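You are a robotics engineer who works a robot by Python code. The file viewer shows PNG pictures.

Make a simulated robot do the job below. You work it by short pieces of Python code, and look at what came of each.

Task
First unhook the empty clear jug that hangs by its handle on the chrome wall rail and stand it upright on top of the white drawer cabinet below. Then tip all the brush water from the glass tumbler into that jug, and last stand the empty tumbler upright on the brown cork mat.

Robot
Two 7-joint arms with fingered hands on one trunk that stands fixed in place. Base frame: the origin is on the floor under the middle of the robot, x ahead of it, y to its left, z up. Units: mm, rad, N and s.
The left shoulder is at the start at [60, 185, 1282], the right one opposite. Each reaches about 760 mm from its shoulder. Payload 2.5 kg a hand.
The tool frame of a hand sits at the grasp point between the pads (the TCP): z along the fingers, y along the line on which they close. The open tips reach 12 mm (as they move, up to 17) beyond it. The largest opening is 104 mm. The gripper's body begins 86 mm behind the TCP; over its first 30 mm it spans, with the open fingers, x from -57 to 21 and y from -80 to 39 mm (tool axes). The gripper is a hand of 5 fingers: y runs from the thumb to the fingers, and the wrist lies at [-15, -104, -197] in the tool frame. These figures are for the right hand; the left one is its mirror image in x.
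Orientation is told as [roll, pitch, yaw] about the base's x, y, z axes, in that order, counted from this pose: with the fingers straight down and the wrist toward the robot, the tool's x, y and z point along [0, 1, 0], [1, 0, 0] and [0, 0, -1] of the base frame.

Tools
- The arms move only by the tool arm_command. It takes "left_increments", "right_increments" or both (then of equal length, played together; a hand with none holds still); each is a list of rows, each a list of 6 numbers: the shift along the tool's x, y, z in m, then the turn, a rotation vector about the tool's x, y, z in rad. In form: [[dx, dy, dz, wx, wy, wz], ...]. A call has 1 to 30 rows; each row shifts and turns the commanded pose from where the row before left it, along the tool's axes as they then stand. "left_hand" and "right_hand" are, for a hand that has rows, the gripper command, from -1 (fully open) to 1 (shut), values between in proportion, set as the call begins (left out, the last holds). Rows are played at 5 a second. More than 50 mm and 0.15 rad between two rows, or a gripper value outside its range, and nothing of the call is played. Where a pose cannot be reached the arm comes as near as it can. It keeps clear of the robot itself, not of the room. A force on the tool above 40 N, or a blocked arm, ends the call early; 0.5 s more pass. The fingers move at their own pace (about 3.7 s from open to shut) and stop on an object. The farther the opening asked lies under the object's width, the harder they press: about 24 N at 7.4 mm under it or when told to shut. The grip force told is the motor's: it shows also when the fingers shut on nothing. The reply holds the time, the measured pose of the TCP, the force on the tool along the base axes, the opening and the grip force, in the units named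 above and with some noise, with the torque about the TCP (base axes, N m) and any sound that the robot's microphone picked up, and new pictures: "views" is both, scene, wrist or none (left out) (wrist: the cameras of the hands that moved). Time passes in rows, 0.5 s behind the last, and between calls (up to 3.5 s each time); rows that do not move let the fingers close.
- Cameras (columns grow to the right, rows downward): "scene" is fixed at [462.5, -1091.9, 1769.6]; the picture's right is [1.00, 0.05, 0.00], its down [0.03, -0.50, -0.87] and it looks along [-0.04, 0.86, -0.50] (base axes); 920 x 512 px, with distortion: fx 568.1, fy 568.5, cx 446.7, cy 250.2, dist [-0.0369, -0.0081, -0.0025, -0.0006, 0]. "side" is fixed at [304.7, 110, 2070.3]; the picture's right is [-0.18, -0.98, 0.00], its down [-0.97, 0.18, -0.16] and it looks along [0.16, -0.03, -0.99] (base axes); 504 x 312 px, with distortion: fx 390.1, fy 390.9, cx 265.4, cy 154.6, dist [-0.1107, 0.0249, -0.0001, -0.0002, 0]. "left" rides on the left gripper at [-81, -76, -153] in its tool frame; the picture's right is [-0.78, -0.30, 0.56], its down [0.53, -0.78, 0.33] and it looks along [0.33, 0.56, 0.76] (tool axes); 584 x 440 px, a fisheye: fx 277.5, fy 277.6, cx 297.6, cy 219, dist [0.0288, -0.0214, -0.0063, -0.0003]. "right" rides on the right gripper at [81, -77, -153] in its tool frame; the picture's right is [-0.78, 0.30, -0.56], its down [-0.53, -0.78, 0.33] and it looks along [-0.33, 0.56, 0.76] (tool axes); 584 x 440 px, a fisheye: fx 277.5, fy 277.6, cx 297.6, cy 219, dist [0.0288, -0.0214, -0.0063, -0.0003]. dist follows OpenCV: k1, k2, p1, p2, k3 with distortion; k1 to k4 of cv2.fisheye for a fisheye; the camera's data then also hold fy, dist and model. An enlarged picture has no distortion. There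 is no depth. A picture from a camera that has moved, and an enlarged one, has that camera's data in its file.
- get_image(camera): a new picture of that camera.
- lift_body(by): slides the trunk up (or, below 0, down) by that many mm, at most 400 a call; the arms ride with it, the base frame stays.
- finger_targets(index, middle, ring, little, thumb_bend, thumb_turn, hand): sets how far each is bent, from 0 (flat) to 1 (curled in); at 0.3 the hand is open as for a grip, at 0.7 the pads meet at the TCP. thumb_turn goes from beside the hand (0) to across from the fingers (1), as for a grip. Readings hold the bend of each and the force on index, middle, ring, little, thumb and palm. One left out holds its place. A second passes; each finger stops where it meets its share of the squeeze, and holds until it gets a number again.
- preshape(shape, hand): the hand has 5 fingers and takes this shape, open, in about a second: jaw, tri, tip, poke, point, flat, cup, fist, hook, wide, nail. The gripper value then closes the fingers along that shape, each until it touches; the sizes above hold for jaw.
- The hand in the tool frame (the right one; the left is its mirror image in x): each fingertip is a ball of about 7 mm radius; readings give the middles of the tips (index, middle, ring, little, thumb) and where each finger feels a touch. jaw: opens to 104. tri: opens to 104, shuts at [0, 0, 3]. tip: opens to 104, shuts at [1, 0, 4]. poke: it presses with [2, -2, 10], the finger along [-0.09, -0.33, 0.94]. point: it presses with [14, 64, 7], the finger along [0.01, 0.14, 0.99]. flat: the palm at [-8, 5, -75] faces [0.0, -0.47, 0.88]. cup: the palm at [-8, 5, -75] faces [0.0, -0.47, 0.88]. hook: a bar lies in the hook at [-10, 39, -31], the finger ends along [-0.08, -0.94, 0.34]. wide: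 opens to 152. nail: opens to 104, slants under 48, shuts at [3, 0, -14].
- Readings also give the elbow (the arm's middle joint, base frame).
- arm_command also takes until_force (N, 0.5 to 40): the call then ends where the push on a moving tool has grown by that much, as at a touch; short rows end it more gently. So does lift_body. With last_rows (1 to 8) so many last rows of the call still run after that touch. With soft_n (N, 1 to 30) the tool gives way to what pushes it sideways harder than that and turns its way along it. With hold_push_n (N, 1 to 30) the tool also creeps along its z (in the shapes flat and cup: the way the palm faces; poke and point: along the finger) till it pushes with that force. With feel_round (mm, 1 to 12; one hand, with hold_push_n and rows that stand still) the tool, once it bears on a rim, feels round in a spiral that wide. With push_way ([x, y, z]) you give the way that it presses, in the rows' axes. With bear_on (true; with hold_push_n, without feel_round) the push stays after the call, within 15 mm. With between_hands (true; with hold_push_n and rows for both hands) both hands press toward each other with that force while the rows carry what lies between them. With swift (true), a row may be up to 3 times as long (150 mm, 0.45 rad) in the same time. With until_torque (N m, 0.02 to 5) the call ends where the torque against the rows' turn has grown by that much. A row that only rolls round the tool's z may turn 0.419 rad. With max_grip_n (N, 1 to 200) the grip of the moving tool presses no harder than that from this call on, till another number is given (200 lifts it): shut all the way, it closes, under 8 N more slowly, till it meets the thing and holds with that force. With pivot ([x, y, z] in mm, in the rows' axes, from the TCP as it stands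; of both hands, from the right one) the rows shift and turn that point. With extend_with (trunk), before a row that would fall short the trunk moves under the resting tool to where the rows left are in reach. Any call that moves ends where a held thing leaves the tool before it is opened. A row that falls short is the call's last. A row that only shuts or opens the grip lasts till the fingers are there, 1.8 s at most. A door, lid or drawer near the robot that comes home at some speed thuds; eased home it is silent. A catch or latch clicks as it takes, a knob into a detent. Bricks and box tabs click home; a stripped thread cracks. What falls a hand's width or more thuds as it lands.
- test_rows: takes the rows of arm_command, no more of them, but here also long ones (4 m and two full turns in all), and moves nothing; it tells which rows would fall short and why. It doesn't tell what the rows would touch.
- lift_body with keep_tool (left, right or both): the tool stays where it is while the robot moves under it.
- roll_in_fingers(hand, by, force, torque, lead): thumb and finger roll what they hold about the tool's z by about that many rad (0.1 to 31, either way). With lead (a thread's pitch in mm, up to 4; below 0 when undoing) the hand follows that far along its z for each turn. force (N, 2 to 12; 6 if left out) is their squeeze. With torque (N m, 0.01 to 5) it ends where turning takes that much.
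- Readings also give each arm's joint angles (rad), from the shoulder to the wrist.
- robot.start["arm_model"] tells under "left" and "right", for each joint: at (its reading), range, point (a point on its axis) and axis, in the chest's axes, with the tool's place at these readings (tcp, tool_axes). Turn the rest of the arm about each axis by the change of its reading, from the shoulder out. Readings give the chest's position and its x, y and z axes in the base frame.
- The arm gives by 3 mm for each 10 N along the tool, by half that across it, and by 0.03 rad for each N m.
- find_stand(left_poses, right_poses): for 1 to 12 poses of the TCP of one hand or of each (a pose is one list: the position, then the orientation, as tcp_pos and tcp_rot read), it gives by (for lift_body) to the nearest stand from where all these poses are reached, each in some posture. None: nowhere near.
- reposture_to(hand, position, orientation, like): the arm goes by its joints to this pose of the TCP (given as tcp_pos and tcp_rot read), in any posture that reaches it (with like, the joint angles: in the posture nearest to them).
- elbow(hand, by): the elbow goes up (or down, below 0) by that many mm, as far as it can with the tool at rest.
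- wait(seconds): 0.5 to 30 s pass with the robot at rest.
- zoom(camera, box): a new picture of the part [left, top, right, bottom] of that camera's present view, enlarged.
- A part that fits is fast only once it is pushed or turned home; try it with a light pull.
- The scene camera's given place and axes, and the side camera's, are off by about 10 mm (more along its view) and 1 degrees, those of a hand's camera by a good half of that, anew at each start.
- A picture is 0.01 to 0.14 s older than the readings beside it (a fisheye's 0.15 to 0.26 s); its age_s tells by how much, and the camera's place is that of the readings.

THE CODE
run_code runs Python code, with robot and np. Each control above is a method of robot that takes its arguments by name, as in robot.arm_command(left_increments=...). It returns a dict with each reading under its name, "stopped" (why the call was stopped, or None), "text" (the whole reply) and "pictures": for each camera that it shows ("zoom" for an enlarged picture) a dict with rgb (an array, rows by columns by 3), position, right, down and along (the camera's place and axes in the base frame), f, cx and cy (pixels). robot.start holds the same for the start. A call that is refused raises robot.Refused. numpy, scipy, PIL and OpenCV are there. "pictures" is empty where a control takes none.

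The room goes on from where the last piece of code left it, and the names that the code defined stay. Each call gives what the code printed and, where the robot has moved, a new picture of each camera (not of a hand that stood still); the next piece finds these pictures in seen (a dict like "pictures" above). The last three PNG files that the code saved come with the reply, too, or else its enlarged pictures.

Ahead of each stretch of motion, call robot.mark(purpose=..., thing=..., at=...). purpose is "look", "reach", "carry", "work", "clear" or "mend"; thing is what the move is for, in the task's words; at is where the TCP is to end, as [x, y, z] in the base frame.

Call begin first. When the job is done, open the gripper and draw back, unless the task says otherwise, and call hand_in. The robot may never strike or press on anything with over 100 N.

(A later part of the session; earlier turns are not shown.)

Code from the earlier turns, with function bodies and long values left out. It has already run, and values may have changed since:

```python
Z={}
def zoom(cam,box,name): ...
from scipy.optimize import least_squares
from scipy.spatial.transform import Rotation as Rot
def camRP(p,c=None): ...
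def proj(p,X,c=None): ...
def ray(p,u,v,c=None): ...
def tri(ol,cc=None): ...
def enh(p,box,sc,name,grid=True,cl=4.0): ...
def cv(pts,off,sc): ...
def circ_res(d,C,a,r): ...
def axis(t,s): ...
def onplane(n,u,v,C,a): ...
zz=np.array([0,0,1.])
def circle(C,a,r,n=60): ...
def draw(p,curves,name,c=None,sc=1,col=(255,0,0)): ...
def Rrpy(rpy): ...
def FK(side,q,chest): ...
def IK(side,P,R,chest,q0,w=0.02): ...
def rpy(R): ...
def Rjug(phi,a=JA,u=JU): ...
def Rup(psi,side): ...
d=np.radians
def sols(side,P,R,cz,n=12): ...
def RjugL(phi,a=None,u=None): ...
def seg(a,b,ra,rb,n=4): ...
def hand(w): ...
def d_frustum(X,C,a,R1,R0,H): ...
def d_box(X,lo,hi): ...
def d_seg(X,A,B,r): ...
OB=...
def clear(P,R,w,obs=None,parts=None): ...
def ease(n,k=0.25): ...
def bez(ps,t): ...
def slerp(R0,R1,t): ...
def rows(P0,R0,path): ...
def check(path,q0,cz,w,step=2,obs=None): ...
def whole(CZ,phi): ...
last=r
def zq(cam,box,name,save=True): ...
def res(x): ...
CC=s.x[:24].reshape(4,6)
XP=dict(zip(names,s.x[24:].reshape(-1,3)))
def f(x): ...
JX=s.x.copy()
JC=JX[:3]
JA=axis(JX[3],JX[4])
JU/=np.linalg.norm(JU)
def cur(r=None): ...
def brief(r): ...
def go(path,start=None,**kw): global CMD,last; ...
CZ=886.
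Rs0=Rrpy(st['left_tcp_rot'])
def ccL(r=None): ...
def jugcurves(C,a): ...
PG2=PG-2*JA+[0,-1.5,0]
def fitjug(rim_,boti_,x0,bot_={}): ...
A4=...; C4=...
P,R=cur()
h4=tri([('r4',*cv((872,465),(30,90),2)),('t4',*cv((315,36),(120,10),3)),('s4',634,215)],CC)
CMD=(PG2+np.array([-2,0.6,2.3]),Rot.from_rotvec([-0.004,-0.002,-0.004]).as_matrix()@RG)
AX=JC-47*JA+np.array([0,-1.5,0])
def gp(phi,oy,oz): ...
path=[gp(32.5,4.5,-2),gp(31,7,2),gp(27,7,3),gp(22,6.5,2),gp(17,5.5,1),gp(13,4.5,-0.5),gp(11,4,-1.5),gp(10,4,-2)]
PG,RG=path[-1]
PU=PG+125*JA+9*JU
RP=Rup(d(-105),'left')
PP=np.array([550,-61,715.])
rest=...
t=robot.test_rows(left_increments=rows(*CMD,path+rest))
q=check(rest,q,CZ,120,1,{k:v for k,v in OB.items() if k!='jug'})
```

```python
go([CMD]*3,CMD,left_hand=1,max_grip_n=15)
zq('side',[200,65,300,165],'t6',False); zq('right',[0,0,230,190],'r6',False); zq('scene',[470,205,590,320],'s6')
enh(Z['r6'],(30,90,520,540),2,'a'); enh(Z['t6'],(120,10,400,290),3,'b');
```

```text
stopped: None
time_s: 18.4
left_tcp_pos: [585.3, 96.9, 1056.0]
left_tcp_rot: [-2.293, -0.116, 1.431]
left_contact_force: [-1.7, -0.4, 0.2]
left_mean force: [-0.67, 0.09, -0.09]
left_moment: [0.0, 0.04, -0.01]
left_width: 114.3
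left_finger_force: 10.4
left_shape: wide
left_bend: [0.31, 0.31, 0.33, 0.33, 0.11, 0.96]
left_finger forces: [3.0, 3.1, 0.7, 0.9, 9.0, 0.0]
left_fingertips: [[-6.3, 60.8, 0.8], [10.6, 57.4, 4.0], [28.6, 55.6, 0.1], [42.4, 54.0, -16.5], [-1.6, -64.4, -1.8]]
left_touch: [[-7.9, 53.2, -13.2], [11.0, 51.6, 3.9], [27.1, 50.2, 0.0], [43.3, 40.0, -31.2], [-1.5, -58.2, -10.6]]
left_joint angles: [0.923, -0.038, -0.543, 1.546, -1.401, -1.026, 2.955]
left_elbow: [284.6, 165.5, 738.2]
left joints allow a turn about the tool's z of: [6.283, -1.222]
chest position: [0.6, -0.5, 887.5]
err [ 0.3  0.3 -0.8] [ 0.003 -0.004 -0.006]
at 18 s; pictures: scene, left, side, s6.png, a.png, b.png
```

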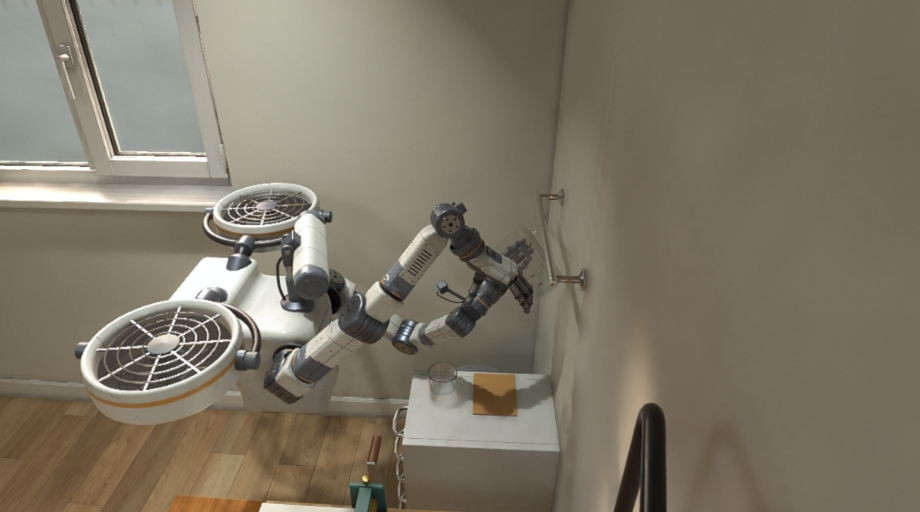

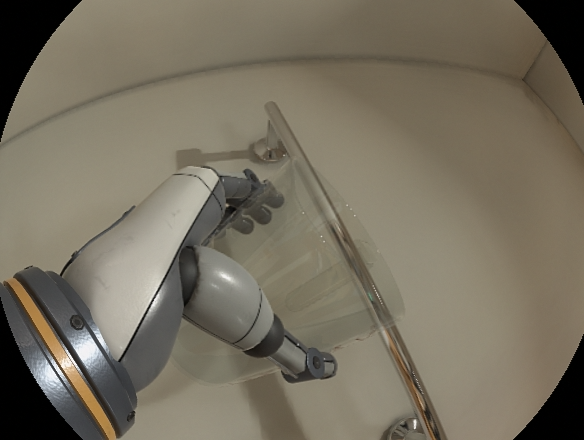

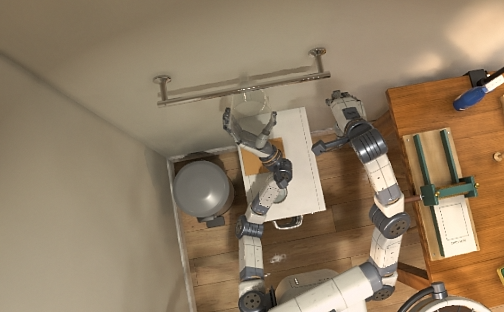

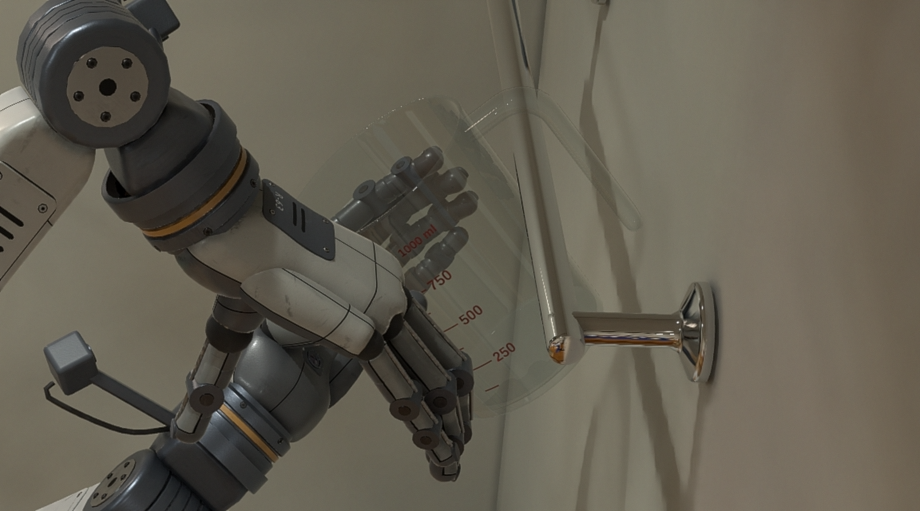

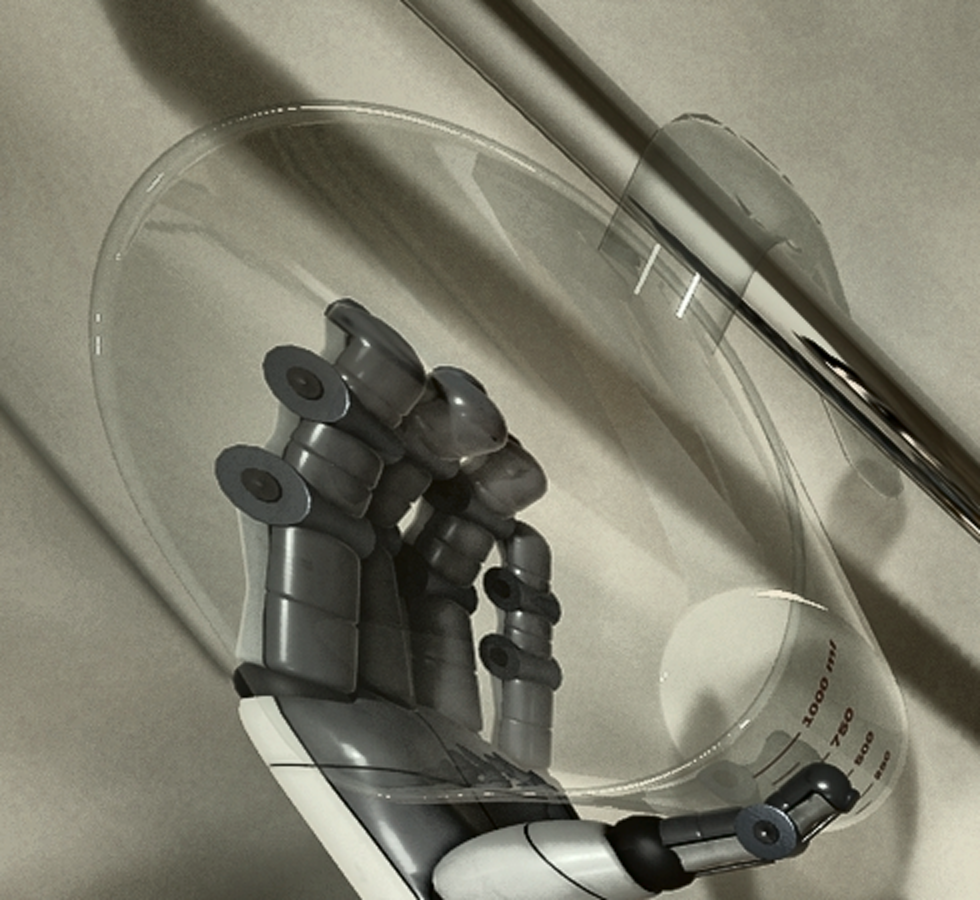

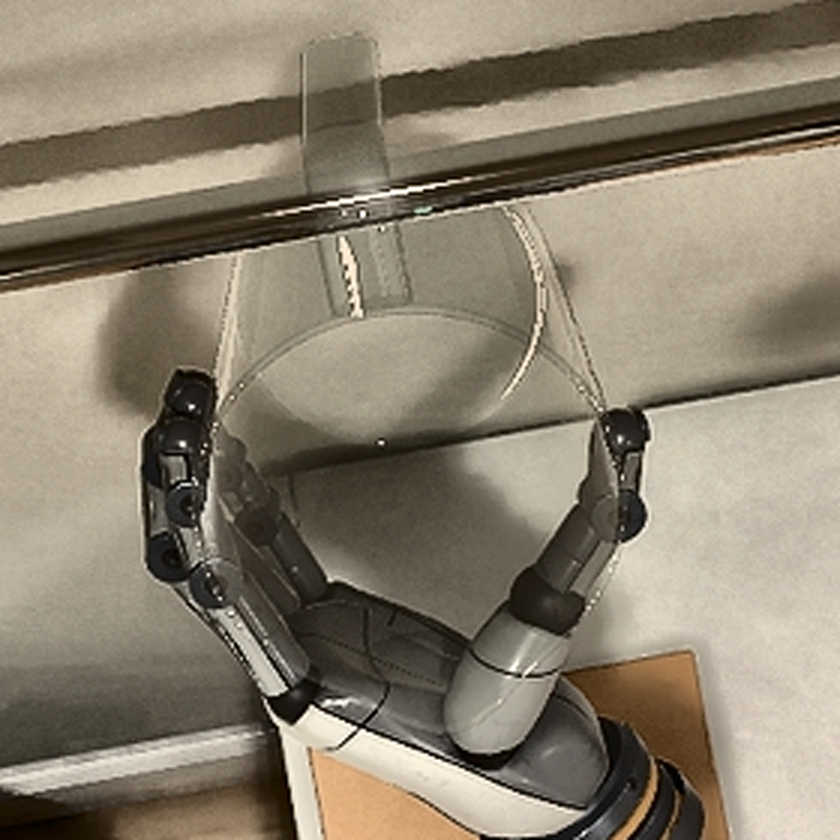

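```python
C6,A6=fitjug({'r6':cv([(89,320),(140,180),(320,100),(460,130),(560,182),(760,400),(805,560),(785,680),(700,765),(110,460)],(30,90),2),
 't6':cv([(238,385),(300,332),(400,308),(510,332),(588,390),(600,605)],(120,10),3)},
 {'r6':cv([(662,678),(790,595),(710,598)],(30,90),2),'t6':cv([(381,442),(540,300),(512,215),(505,395)],(120,10),3)},JX[:5])
P,R=cur()
print('moved',C6-JC,(C6-JC)@JU,(C6-JC)@JA)
print('in tool',R.T@(C6-P),R.T@A6)
h6=tri([('r6',*cv((888,485),(30,90),2)),('t6',*cv((340,36),(120,10),3)),('s6',636,224)],CC); print(h6)
U6=(h6-C6)-((h6-C6)@A6)*A6; print(np.linalg.norm(U6),(h6-C6)@A6); U6/=np.linalg.norm(U6); print(U6)
hp=[(60,-11),(78,-11),(90,-15),(96,-27),(96,-40),(95,-60),(94,-80),(93.5,-100),(93,-113)]
hp=np.array(sum([list(np.linspace(a,b,5)) for a,b in zip(hp[:-1],hp[1:])],[]))
HP=C6+np.outer(hp[:,0],U6)+np.outer(hp[:,1],A6)
railpts=np.linspace(XP['rL'],XP['rR'],200)
def unh(s): return s*A6+np.interp(s,[0,5,25,60,100,130],[0,1,6,9,11,8])*JU
for s_ in [0,3,8,15,25,40,60,80,90,100,115,130]:
    D=unh(s_)
    print(s_,'handle-rail',round(OB['rail'](HP+D).min()-4.5,1),'body-rail',round(d_frustum(railpts,C6+D,A6,60,49,144.5).min()-9,1),'tip x',(h6+D)[0].round(1))
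```

```text
[ 553.848   98.054 1090.461    0.712    0.041] 1.5871817089142057
moved [ 1.021 -4.576 -0.627] 0.34733129721371575 -1.1658912945385185
in tool [-46.66    0.77   -0.615] [-0.999  0.037  0.012]
[ 699.103   92.865 1067.568]
95.05493919852034 -112.3138678560469
[ 0.757 -0.007  0.653]
0 handle-rail -2.3 body-rail 14.6 tip x 699.1
3 handle-rail -0.3 body-rail 14.2 tip x 697.6
8 handle-rail 2.5 body-rail 13.5 tip x 695.2
15 handle-rail 4.2 body-rail 12.3 tip x 691.9
25 handle-rail 6.2 body-rail 10.5 tip x 687.3
40 handle-rail 6.8 body-rail 10.4 tip x 678.5
60 handle-rail 7.6 body-rail 10.2 tip x 666.7
80 handle-rail 8.1 body-rail 10.7 tip x 654.4
90 handle-rail 8.2 body-rail 11.0 tip x 648.2
100 handle-rail 11.3 body-rail 11.2 tip x 642.1
115 handle-rail 19.8 body-rail 13.9 tip x 631.2
130 handle-rail 31.8 body-rail 17.6 tip x 620.3
at 18 s; pictures: none, as the robot has not moved
```

```python
PG,RG=CMD
path=[(PG+unh(130*t),RG) for t in ease(13,0.35)]
print(robot.test_rows(left_increments=rows(*CMD,path))['text'])
robot.mark(purpose="carry",thing="empty clear jug",at=[545.,-62.,716.])
go(path,CMD)
zq('side',[200,70,310,180],'t7',False); zq('scene',[440,165,580,290],'s7'); zq('left',[160,130,420,390],'l7',False)
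enh(Z['t7'],(100,0,400,313),3,'b'); enh(Z['l7'],(0,0,584,584),1.6,'c');
```

```text
every row is in reach
left fingertips at the last pose, as now bent (base frame): [[511.0, 162.0, 1172.0], [524.0, 157.0, 1161.0], [532.0, 157.0, 1146.0], [529.0, 158.0, 1123.0], [496.0, 39.0, 1153.0]]
stopped: None
time_s: 21.5
left_tcp_pos: [506.5, 100.8, 1161.4]
left_tcp_rot: [-2.291, -0.117, 1.435]
left_contact_force: [-0.4, 0.1, -1.9]
left_moment: [0.02, 0.03, -0.03]
left_width: 110.6
left_finger_force: 15.1
left_shape: wide
left_bend: [0.3, 0.31, 0.33, 0.34, 0.38, 0.96]
left_finger forces: [7.7, 5.7, 2.4, 3.9, 19.2, 0.1]
left_fingertips: [[-6.3, 60.8, 0.8], [10.6, 57.4, 4.0], [27.5, 56.2, 1.2], [43.1, 52.8, -17.5], [-1.1, -63.6, -1.5]]
left_touch: [[-7.2, 54.9, -11.1], [11.2, 52.7, 5.1], [26.9, 50.4, 1.8], [44.2, 39.9, -30.8], [-0.8, -58.1, -9.9]]
left_joint angles: [1.169, 0.021, -0.602, 1.827, -1.037, -1.265, 2.517]
left_elbow: [316.0, 180.6, 796.4]
left joints allow a turn about the tool's z of: [6.283, -1.745]
chest position: [0.7, -0.5, 887.1]
err [ 0.4 -1.1  0.9] [ 0.004 -0.002 -0.002]
at 21 s; pictures: scene, left, side, s7.png, b.png, c.png
```

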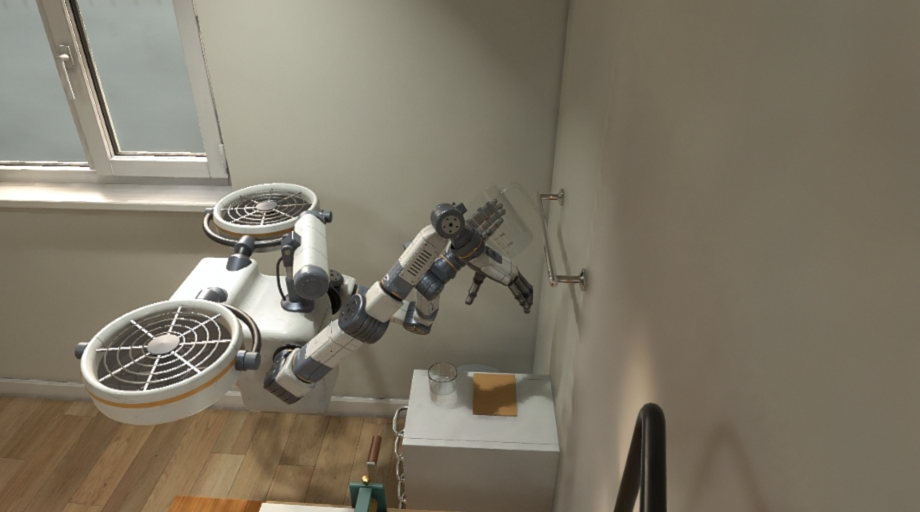

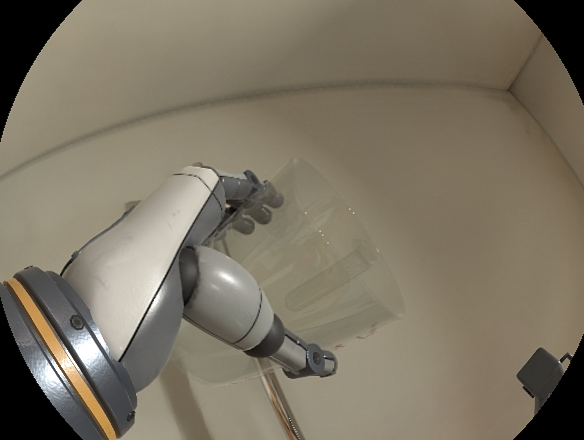

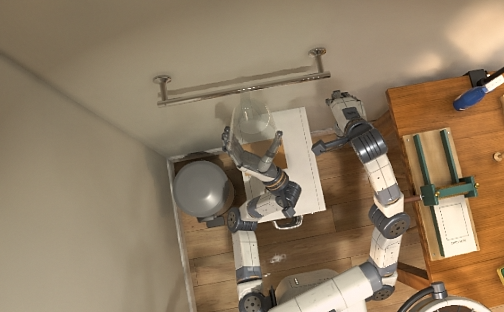

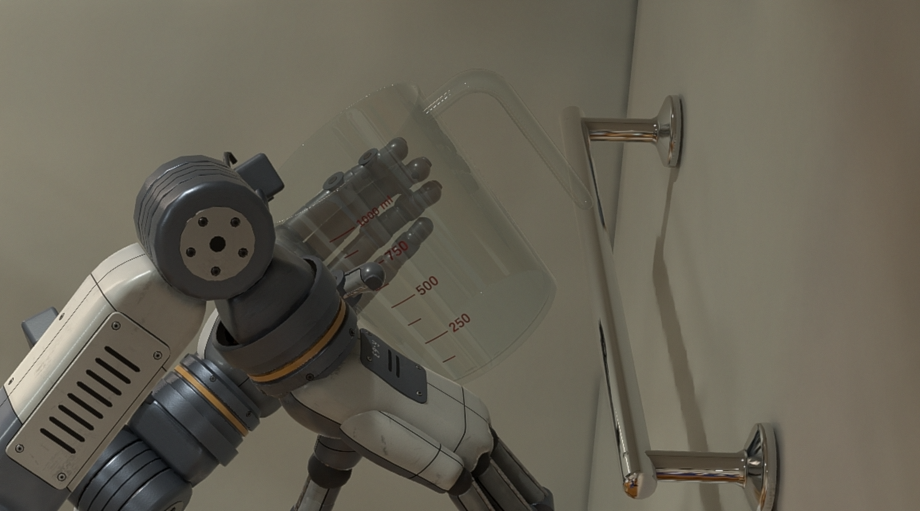

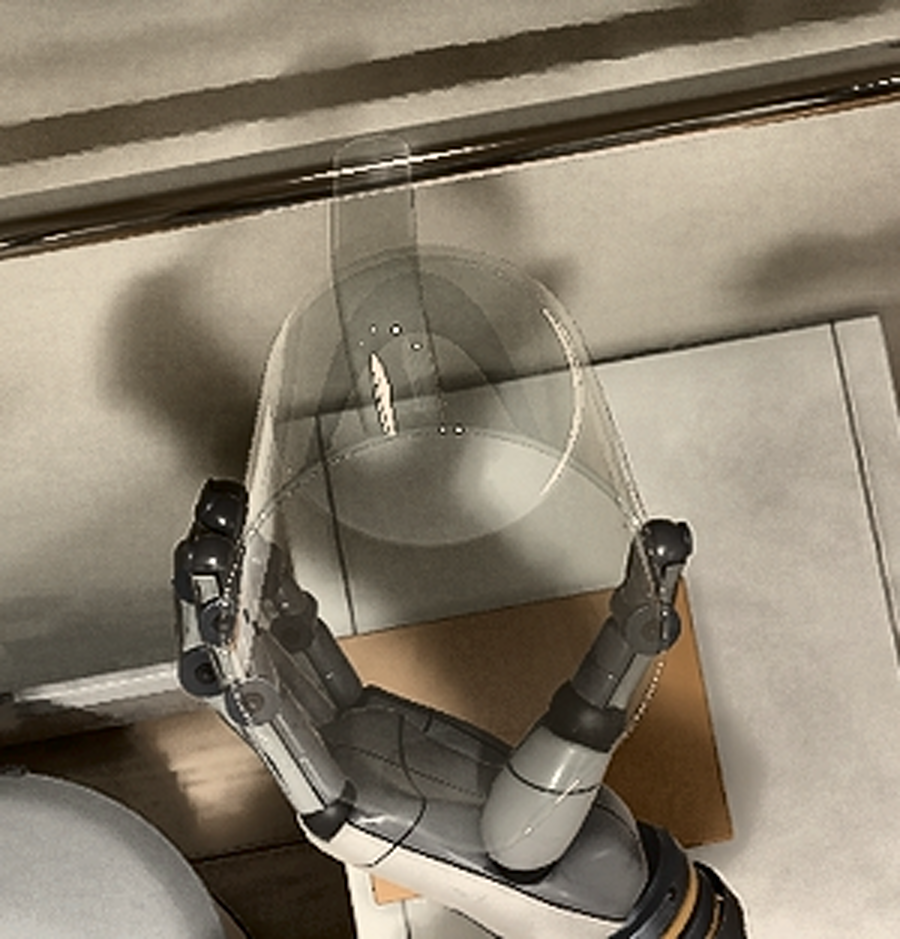

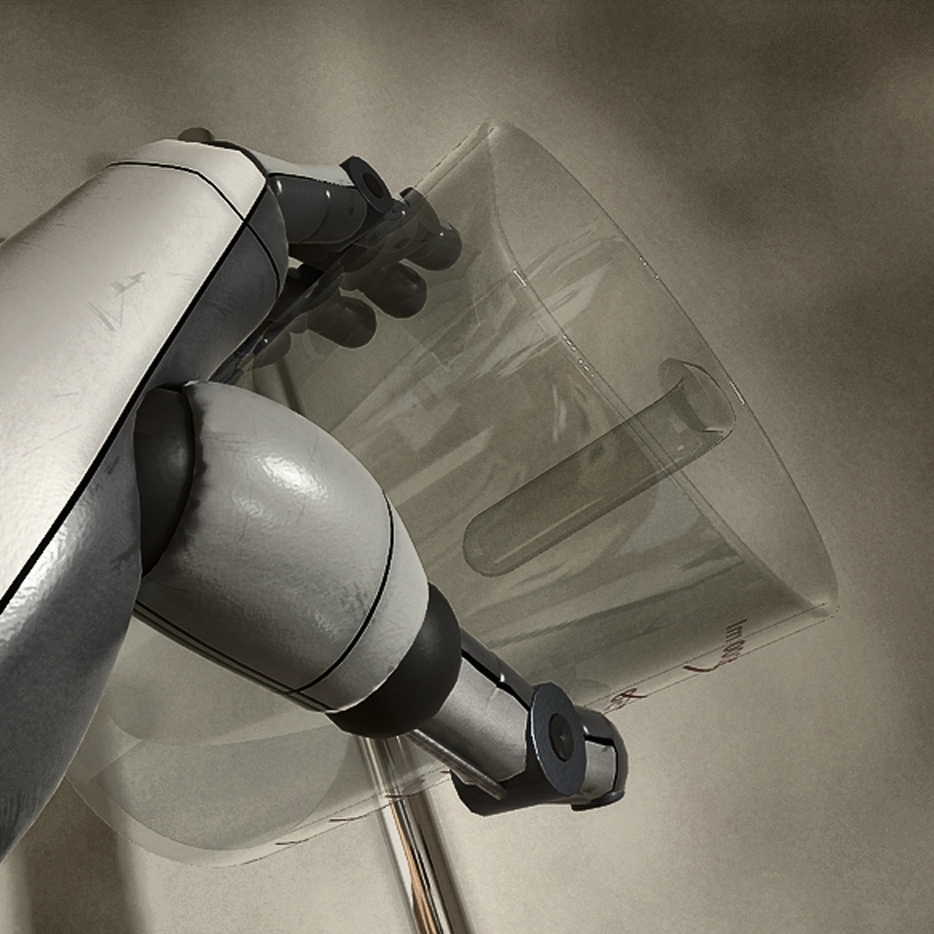

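```python
CCs=CC.copy()
def setL(): CC[3]=np.r_[(cur()[1]@Rs0.T)@CCs[3,:3],(cur()[1]@Rs0.T)@CCs[3,3:]]
def ccL(r=None):
    R=cur(r)[1]@Rs0.T; return np.r_[R@CCs[3,:3],R@CCs[3,3:]]
setL()
P,R=cur()
C7,A7=fitjug({'s7':[(395,83),(350,97),(418,98),(303,143)],
 't7':cv([(222,620),(270,512),(445,429),(560,458),(640,530),(655,690)],(100,0),3)},
 {'t7':cv([(430,545),(580,390),(545,312),(545,492)],(100,0),3)},np.r_[C6+unh(130),0.712,0.04],{'s7':[(556,290),(530,338),(470,376)]})
print('in tool',R.T@(C7-P),R.T@A7)
jc=np.array([-46.7,1.3,-0.3]); ja=np.array([-0.999,0.035,0.012]); ja/=np.linalg.norm(ja)
draw(Z['l7'],jugcurves(P+R@jc,R@ja),'a',ccL(),sc=1.6)
ju=RG.T@U6; ju-=ja*(ju@ja); ju/=np.linalg.norm(ju)
JP=np.vstack([circle(jc,ja,60,24),circle(jc-72*ja,ja,55,24),circle(jc-144.5*ja,ja,49,24),jc+np.outer(hp[:,0]+5,ju)+np.outer(hp[:,1],ja),jc-73*ju])
OB['rhand']=lambda X:np.minimum(d_box(X,[440,-180,1058],[596,-92,1300]),np.linalg.norm(X-[438,-35,1232],axis=1)-30)
def align(R,a_t,goal=zz):
    v=np.cross(R@a_t,goal); return Rot.from_rotvec(v/np.linalg.norm(v)*np.arcsin(np.linalg.norm(v))).as_matrix()@R
RP=align(Rup(d(-105),'left'),ja)
BASE=np.array([558,-61.5,617.2])
PP=BASE+144.5*zz-RP@jc
print(PP)
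def armclear(q,obs):
    pts=FK('left',q,np.array([0,0,CZ]))[2]
    X=np.vstack([np.linspace(pts[1],pts[3],6),np.linspace(pts[3],pts[5],10)])
    return {k:int((OB[k](X)-48).min()) for k in obs}
def check2(path,q0,w,obs,held=None,step=1,start=None,arm=('cab','tum')):
    q=np.array(q0); Pp,Rp=start or CMD
    for i,(P,R) in enumerate(path):
        qp=q
        for t in (0.5,1): q,e,er=IK('left',Pp*(1-t)+P*t,slerp(Rp,R,t),np.array([0,0,CZ]),q,w=0.01)
        Pp,Rp=P,R
        if i%step==0 or i==len(path)-1:
            print(i,P.round(),q.round(2),'dq',abs(q-qp).max().round(2),round(e,1),FK('left',q,np.array([0,0,CZ]))[2][3].round(),{k:v for k,v in clear(P,R,w,{o:OB[o] for o in obs}).items() if v[0]<60},
              'held',None if held is None else {o:int(OB[o](P+held@R.T).min()) for o in obs if OB[o](P+held@R.T).min()<60},'arm',armclear(q,arm))
    return q
PU=CMD[0]
sm=lambda t:(lambda x:x*x*(3-2*x))(np.clip(t,0,1))
Rmid=align(Rup(d(-10),'left'),ja)
def Rcarry(t):
    return Rot.from_rotvec(zz*d(-95)*sm((t-0.1)/0.85)).as_matrix()@slerp(RG,Rmid,sm(t/0.95))
PA=PP+[0,0,22]
pathC=[(bez([PU,PU+[-70,5,-15],[450,80,930],PA+[0,0,130],PA],t),Rcarry(t)) for t in ease(29,0.2)]
q=check2(pathC,last['left_joint angles'],115,['rail','wall','cab','tum','rhand'],JP)
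rw=np.array(rows(*CMD,pathC)); print(np.linalg.norm(rw[:,:3],axis=1).round(3),np.linalg.norm(rw[:,3:],axis=1).max())
print(robot.test_rows(left_increments=rows(*CMD,pathC+[(PP,RP)]))['text'])
```

```text
[ 474.718  103.643 1199.151    0.707    0.032] 2.914391636559495
in tool [-49.335   2.931   0.883] [-0.999  0.033  0.015]
[558.102 -62.418 714.99 ]
0 [ 505.  102. 1160.] [ 1.17  0.02 -0.6   1.84 -1.04 -1.27  2.51] dq 0.01 0.0 [315. 179. 796.] {} held {'rail': 19} arm {'cab': 130, 'tum': 86}
1 [ 500.  102. 1159.] [ 1.16  0.02 -0.6   1.86 -1.04 -1.28  2.5 ] dq 0.02 0.0 [314. 179. 794.] {} held {'rail': 23} arm {'cab': 128, 'tum': 85}
2 [ 494.  102. 1155.] [ 1.15  0.02 -0.61  1.89 -1.04 -1.3   2.48] dq 0.03 0.0 [313. 180. 790.] {} held {'rail': 31} arm {'cab': 124, 'tum': 84}
3 [ 487.  102. 1149.] [ 1.13  0.02 -0.62  1.93 -1.04 -1.32  2.45] dq 0.04 0.0 [311. 180. 785.] {} held {'rail': 34} arm {'cab': 119, 'tum': 82}
4 [ 480.  101. 1139.] [ 1.1   0.03 -0.63  1.98 -1.04 -1.34  2.43] dq 0.05 0.0 [308. 180. 777.] {} held {'rail': 31} arm {'cab': 112, 'tum': 79}
5 [ 475.   99. 1126.] [ 1.06  0.03 -0.64  2.03 -1.03 -1.36  2.4 ] dq 0.06 0.0 [303. 182. 768.] {} held {'rail': 31} arm {'cab': 102, 'tum': 78}
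6 [ 470.   96. 1112.] [ 1.01  0.04 -0.65  2.1  -1.   -1.37  2.38] dq 0.06 0.0 [298. 185. 756.] {} held {'rail': 36} arm {'cab': 92, 'tum': 77}
7 [ 468.   92. 1095.] [ 0.96  0.06 -0.65  2.16 -0.95 -1.37  2.37] dq 0.06 0.0 [291. 190. 744.] {} held {'rail': 47} arm {'cab': 81, 'tum': 79}
8 [ 467.   87. 1078.] [ 0.91  0.09 -0.65  2.22 -0.88 -1.36  2.37] dq 0.07 0.0 [282. 197. 732.] {} held {} arm {'cab': 71, 'tum': 84}
9 [ 467.   82. 1059.] [ 0.85  0.13 -0.64  2.28 -0.8  -1.34  2.38] dq 0.09 0.0 [272. 208. 720.] {} held {} arm {'cab': 65, 'tum': 90}
10 [ 469.   75. 1040.] [ 0.79  0.18 -0.63  2.33 -0.69 -1.29  2.39] dq 0.11 0.0 [261. 222. 709.] {} held {} arm {'cab': 65, 'tum': 99}
11 [ 472.   67. 1020.] [ 0.73  0.24 -0.6   2.36 -0.56 -1.23  2.42] dq 0.13 0.0 [250. 239. 701.] {} held {} arm {'cab': 73, 'tum': 109}
12 [ 476.   58. 1000.] [ 0.69  0.32 -0.57  2.37 -0.43 -1.14  2.44] dq 0.14 0.0 [237. 260. 696.] {} held {} arm {'cab': 89, 'tum': 118}
13 [481.  49. 980.] [ 0.65  0.41 -0.55  2.36 -0.29 -1.02  2.47] dq 0.14 0.0 [226. 283. 695.] {} held {} arm {'cab': 107, 'tum': 124}
14 [487.  38. 961.] [ 0.63  0.5  -0.54  2.32 -0.15 -0.88  2.48] dq 0.14 0.0 [216. 305. 700.] {} held {} arm {'cab': 123, 'tum': 126}
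15 [494.  28. 941.] [ 0.63  0.58 -0.56  2.26 -0.01 -0.72  2.49] dq 0.16 0.0 [211. 325. 710.] {} held {} arm {'cab': 136, 'tum': 122}
16 [501.  17. 922.] [ 0.68  0.66 -0.62  2.17  0.11 -0.55  2.47] dq 0.17 0.0 [210. 342. 725.] {} held {} arm {'cab': 145, 'tum': 115}
17 [508.   6. 903.] [ 0.76  0.73 -0.73  2.06  0.24 -0.38  2.44] dq 0.17 0.0 [215. 355. 744.] {} held {} arm {'cab': 154, 'tum': 106}
18 [516.  -6. 884.] [ 0.89  0.78 -0.91  1.94  0.35 -0.2   2.41] dq 0.18 0.0 [226. 364. 769.] {} held {} arm {'cab': 159, 'tum': 97}
19 [524. -16. 866.] [ 1.06  0.8  -1.13  1.8   0.41 -0.02  2.43] dq 0.22 0.0 [240. 366. 795.] {} held {} arm {'cab': 157, 'tum': 91}
20 [532. -27. 848.] [ 1.21  0.77 -1.33  1.67  0.41  0.15  2.49] dq 0.2 0.0 [256. 359. 816.] {} held {} arm {'cab': 146, 'tum': 86}
21 [539. -36. 830.] [ 1.29  0.71 -1.46  1.53  0.38  0.29  2.55] dq 0.14 0.0 [270. 346. 827.] {} held {} arm {'cab': 133, 'tum': 82}
22 [545. -45. 812.] [ 1.32  0.64 -1.54  1.39  0.34  0.41  2.59] dq 0.13 0.0 [281. 330. 829.] {} held {} arm {'cab': 119, 'tum': 80}
23 [550. -52. 794.] [ 1.32  0.57 -1.58  1.27  0.32  0.5   2.61] dq 0.12 0.0 [290. 315. 826.] {} held {} arm {'cab': 104, 'tum': 77}
24 [554. -58. 776.] [ 1.3   0.52 -1.6   1.17  0.3   0.57  2.61] dq 0.1 0.0 [295. 301. 820.] {'wall': (59, 'fingers')} held {} arm {'cab': 88, 'tum': 73}
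25 [557. -61. 760.] [ 1.27  0.48 -1.6   1.11  0.3   0.61  2.59] dq 0.06 0.0 [297. 292. 812.] {'wall': (56, 'fingers')} held {'cab': 44} arm {'cab': 73, 'tum': 67}
26 [558. -62. 748.] [ 1.24  0.46 -1.59  1.07  0.3   0.63  2.57] dq 0.04 0.0 [297. 287. 805.] {'wall': (55, 'fingers'), 'cab': (54, 'wrist')} held {'cab': 32} arm {'cab': 60, 'tum': 63}
27 [558. -62. 740.] [ 1.22  0.45 -1.59  1.04  0.3   0.65  2.55] dq 0.03 0.0 [297. 283. 800.] {'wall': (55, 'fingers'), 'cab': (46, 'wrist'), 'tum': (59, 'wrist')} held {'cab': 24} arm {'cab': 52, 'tum': 62}
28 [558. -62. 737.] [ 1.22  0.44 -1.59  1.03  0.3   0.65  2.55] dq 0.01 0.0 [297. 282. 799.] {'wall': (55, 'fingers'), 'cab': (43, 'wrist'), 'tum': (59, 'wrist')} held {'cab': 21} arm {'cab': 49, 'tum': 61}
[0.002 0.004 0.007 0.01  0.012 0.014 0.016 0.017 0.018 0.02  0.021 0.021 0.022 0.023 0.023 0.023 0.023 0.023 0.023 0.023 0.022 0.022 0.021 0.02  0.019 0.016 0.013 0.008 0.003] 0.12495864114867027
every row is in reach
left fingertips at the last pose, as now bent (base frame): [[617.0, -80.0, 723.0], [613.0, -82.0, 706.0], [613.0, -79.0, 690.0], [616.0, -61.0, 674.0], [497.0, -46.0, 714.0]]
at 21 s; pictures: scene, side, a.png
```

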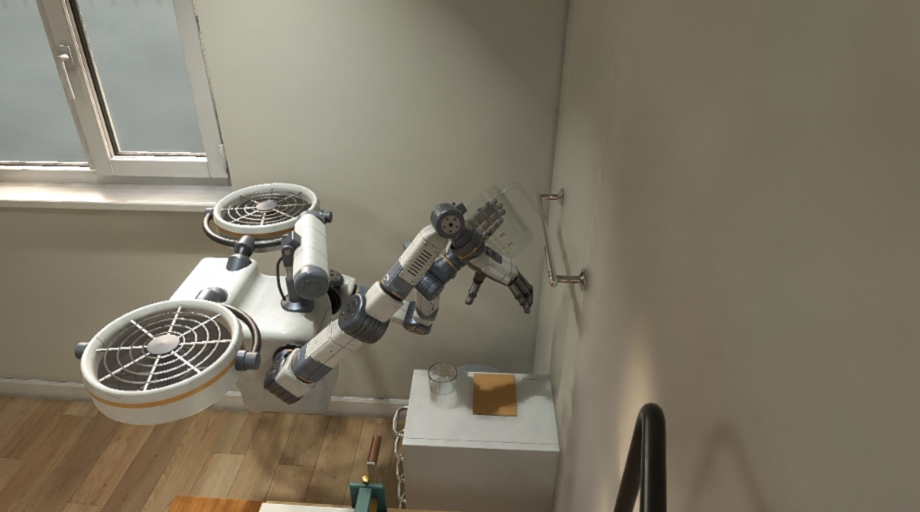

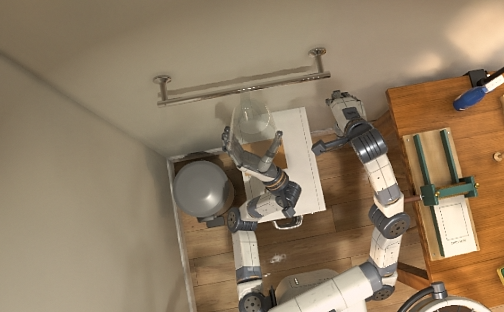

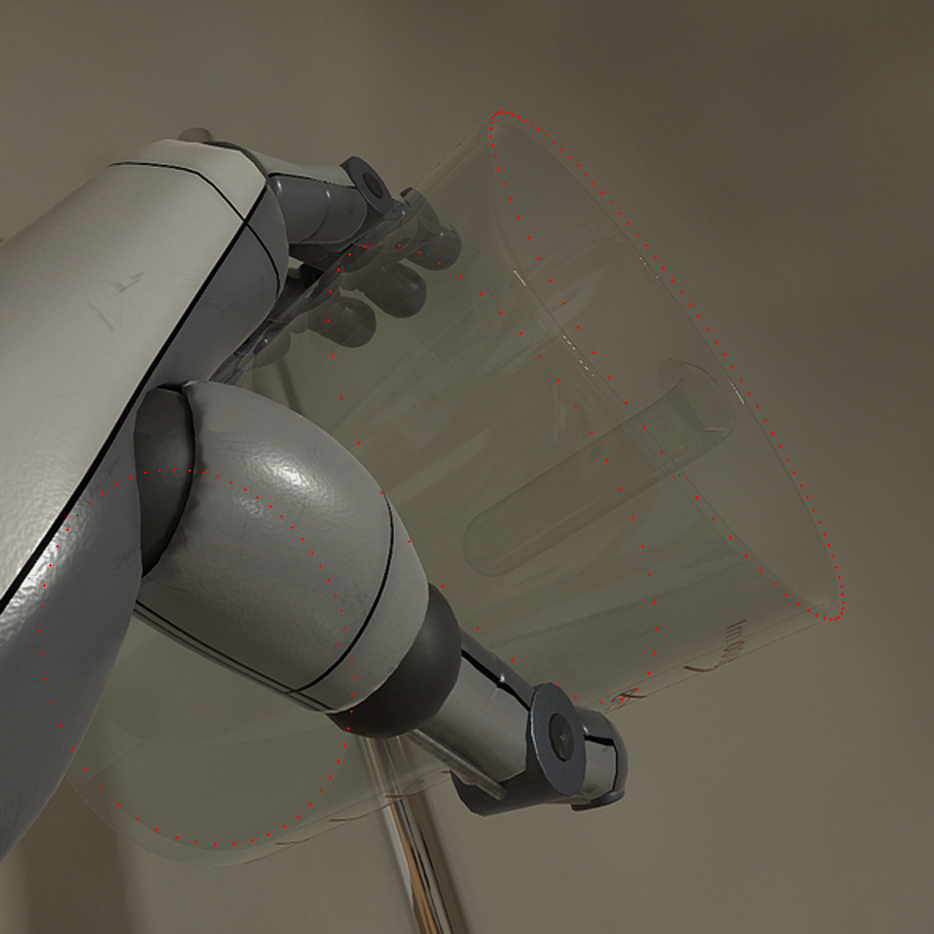

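```python
robot.mark(purpose="carry",thing="empty clear jug",at=[float(v) for v in PP])
go(pathC,CMD)
setL(); P,R=cur()
zq('side',[245,110,345,185],'t8',False); zq('scene',[450,360,570,455],'s8',False); zq('right',[110,200,230,320],'r8',False)
cu=jugcurves(P+R@jc,R@ja); cu=[cu[0][::3],cu[2][::2]]
draw(Z['t8'],cu,'a',CC[1],2); draw(Z['s8'],cu,'b',CC[0],1.3); draw(Z['r8'],cu,'c',CC[2],1.6)
```

```text
stopped: None
time_s: 27.6
left_tcp_pos: [558.7, -63.5, 735.4]
left_tcp_rot: [-1.581, -0.036, -0.258]
left_contact_force: [-0.6, 0.6, -1.7]
left_moment: [-0.02, 0.0, 0.01]
left_width: 111.0
left_finger_force: 14.5
left_shape: wide
left_bend: [0.31, 0.31, 0.33, 0.34, 0.38, 0.96]
left_finger forces: [9.2, 6.0, 1.9, 3.5, 20.4, 0.0]
left_fingertips: [[-5.6, 59.9, 0.4], [10.6, 57.4, 4.0], [28.0, 56.3, 0.7], [43.1, 52.8, -17.5], [-1.1, -63.6, -1.5]]
left_touch: [[-7.6, 54.6, -11.8], [11.3, 52.9, 3.8], [26.6, 49.7, 1.2], [43.7, 39.7, -29.4], [-1.6, -58.2, -10.6]]
left_joint angles: [1.243, 0.436, -1.644, 1.03, 0.374, 0.653, 2.505]
left_elbow: [297.4, 280.5, 806.4]
left joints allow a turn about the tool's z of: [0.524, -0.524]
chest position: [0.7, -0.5, 887.2]
err [ 0.6 -1.1 -1.6] [ 0.001 -0.001  0.004]
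at 28 s; pictures: scene, left, side, a.png, b.png, c.png
```

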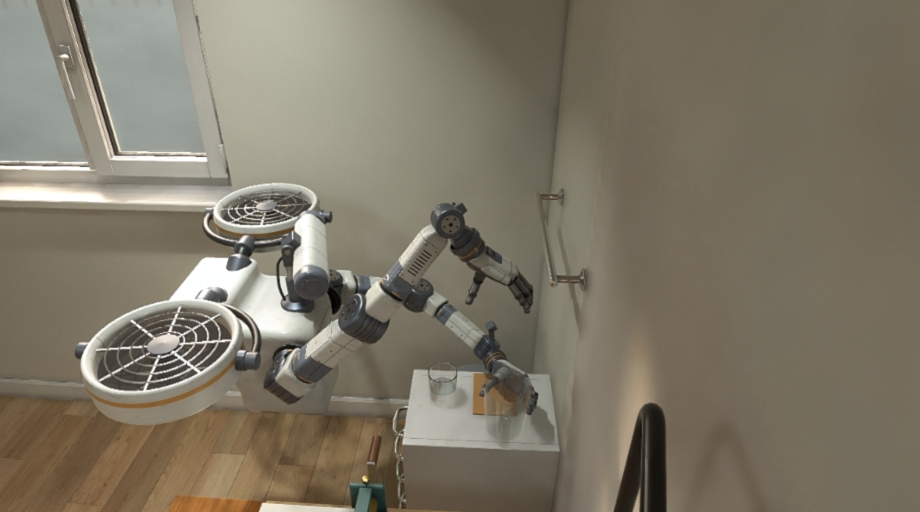

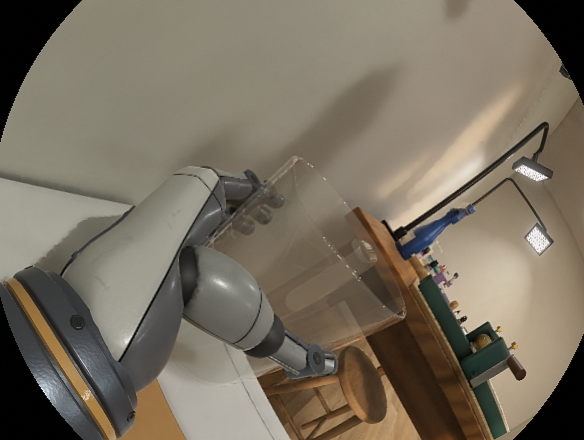

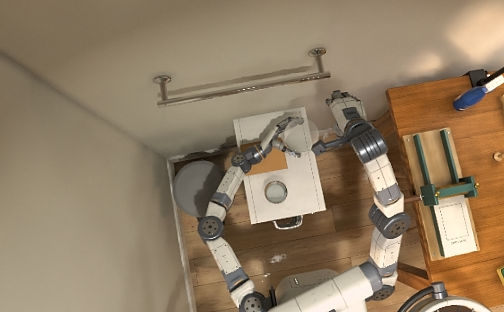

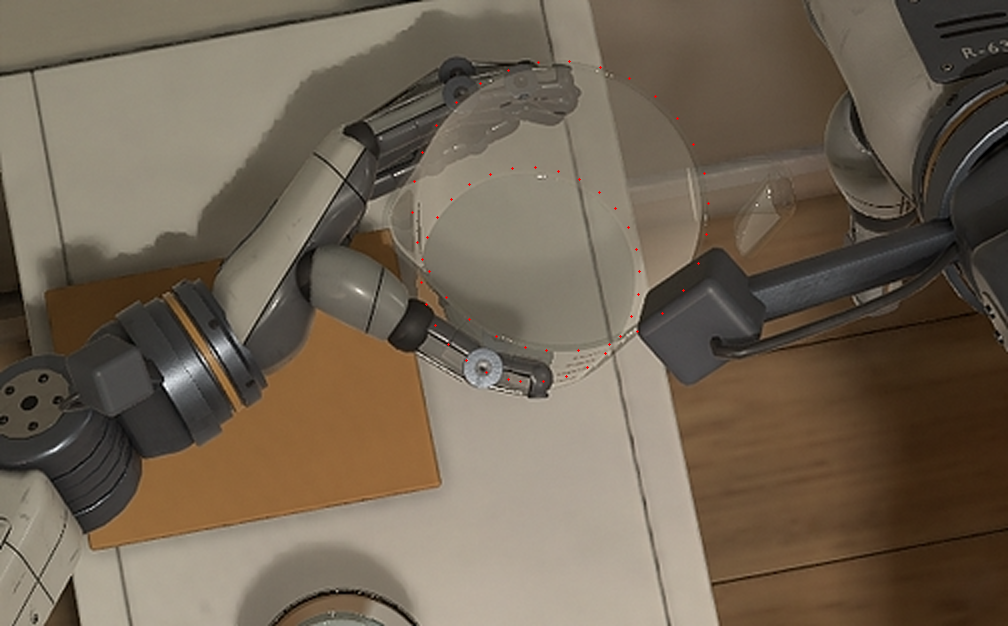

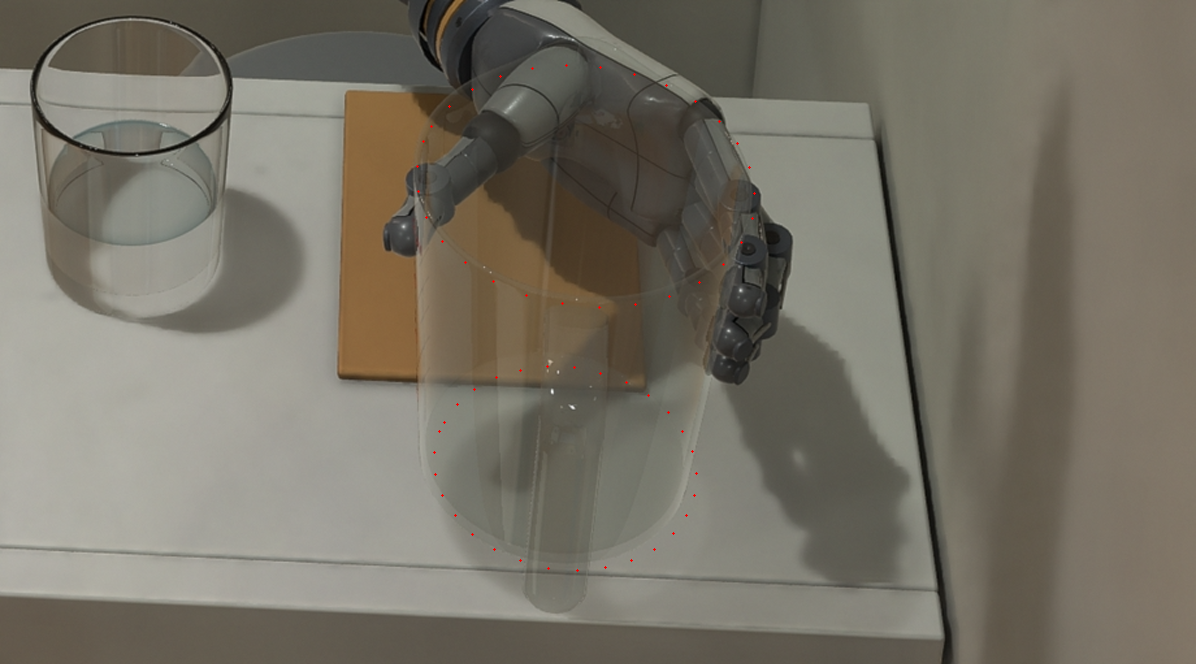

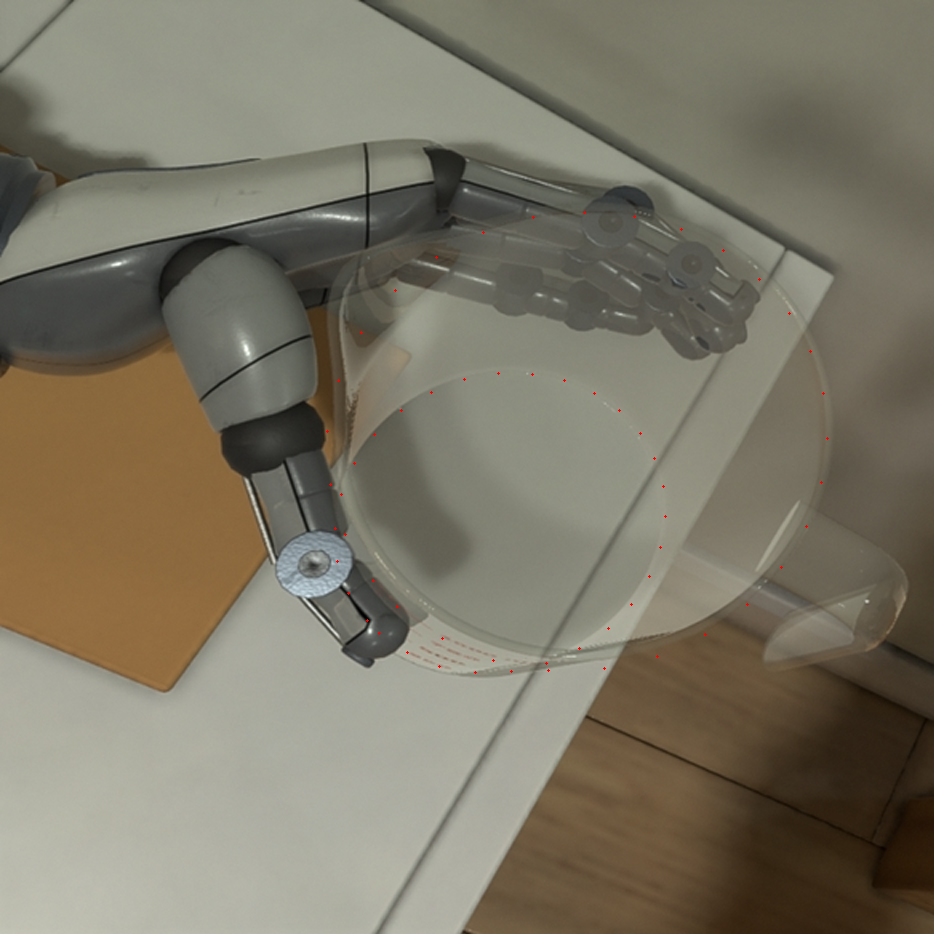

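```python
C8,A8=fitjug({'s8':cv([(486,268),(577,301),(420,180),(690,285),(735,140)],(0,0),1.3),'t8':cv([(705,200),(570,62),(660,105),(600,368)],(0,0),2),'r8':cv([(831,430),(790,310),(620,211),(480,677),(780,567)],(0,0),1.6)},
 {'t8':cv([(540,175),(424,265),(636,270),(530,348)],(0,0),2),'r8':cv([(531,373),(610,403),(352,480),(540,645),(662,510)],(0,0),1.6),'s8':cv([(427,450),(560,561),(682,480)],(0,0),1.3)},np.r_[P+R@jc,0,0])
print('base',C8-144.5*A8,'axis',A8)
jc=R.T@(C8-P); ja=R.T@A8
dR=align(np.eye(3),A8)
RP2=dR@CMD[1]
b_now=P+dR@R@(jc-144.5*ja)
PP2=CMD[0]+np.r_[0,-61.5-b_now[1],617.2-b_now[2]]
print(b_now,PP2)
assert np.linalg.norm(PP2-PP)<7 and A8[2]>0.998
path=[(CMD[0]*(1-t)+(PP2+[0,0,7])*t,slerp(CMD[1],RP2,t)) for t in (0.3,0.7,1)]+[(PP2+[0,0,z_],RP2) for z_ in (4,2,0,-2,-4,-6,-8)]
robot.mark(purpose="carry",thing="empty clear jug",at=[float(v) for v in PP2])
go(path,CMD,until_force=3);
zq('scene',[450,360,570,455],'s9');
```

```text
[556.941 -62.3   783.774   0.018  -0.001] 3.3681481408455105
base [559.606 -62.22  639.299] axis [-0.018 -0.001  1.   ]
[557.834 -62.273 639.298] [558.102 -61.645 714.892]
stopped: stopped in row 8 (left hand): the force on the tool changed by as much as was asked; the commanded pose now lies on the row's line, as far along as the tool got
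time_s: 29.7
left_tcp_pos: [559.3, -61.6, 716.2]
left_tcp_rot: [-1.585, -0.023, -0.263]
left_contact_force: [-0.9, 0.2, 0.4]
left_moment: [-0.01, -0.02, 0.01]
left_width: 112.0
left_finger_force: 15.3
left_shape: wide
left_bend: [0.31, 0.31, 0.33, 0.32, 0.38, 0.96]
left_finger forces: [10.4, 6.4, 2.3, 0.0, 19.6, 0.0]
left_fingertips: [[-5.6, 59.9, 0.4], [9.8, 58.5, 4.7], [26.7, 55.3, 1.3], [43.0, 57.3, -19.8], [-1.1, -63.6, -1.5]]
left_touch: [[-8.0, 54.9, -11.0], [10.3, 52.9, 4.7], [26.8, 51.7, 0.9], -, [-0.4, -58.3, -9.7]]
left_joint angles: [1.204, 0.407, -1.649, 0.955, 0.37, 0.705, 2.498]
left_elbow: [300.7, 275.1, 793.5]
left joints allow a turn about the tool's z of: [0.524, -0.524]
chest position: [0.6, -0.5, 887.2]
stopped in row 8 (left hand): the force on the tool changed by as much as was asked; the commanded pose now lies on the row's line, as far along as the tool got
err [1.2 0.  9.3] [ 0.002 -0.006 -0.001]
at 30 s; pictures: scene, left, side, s9.png
```

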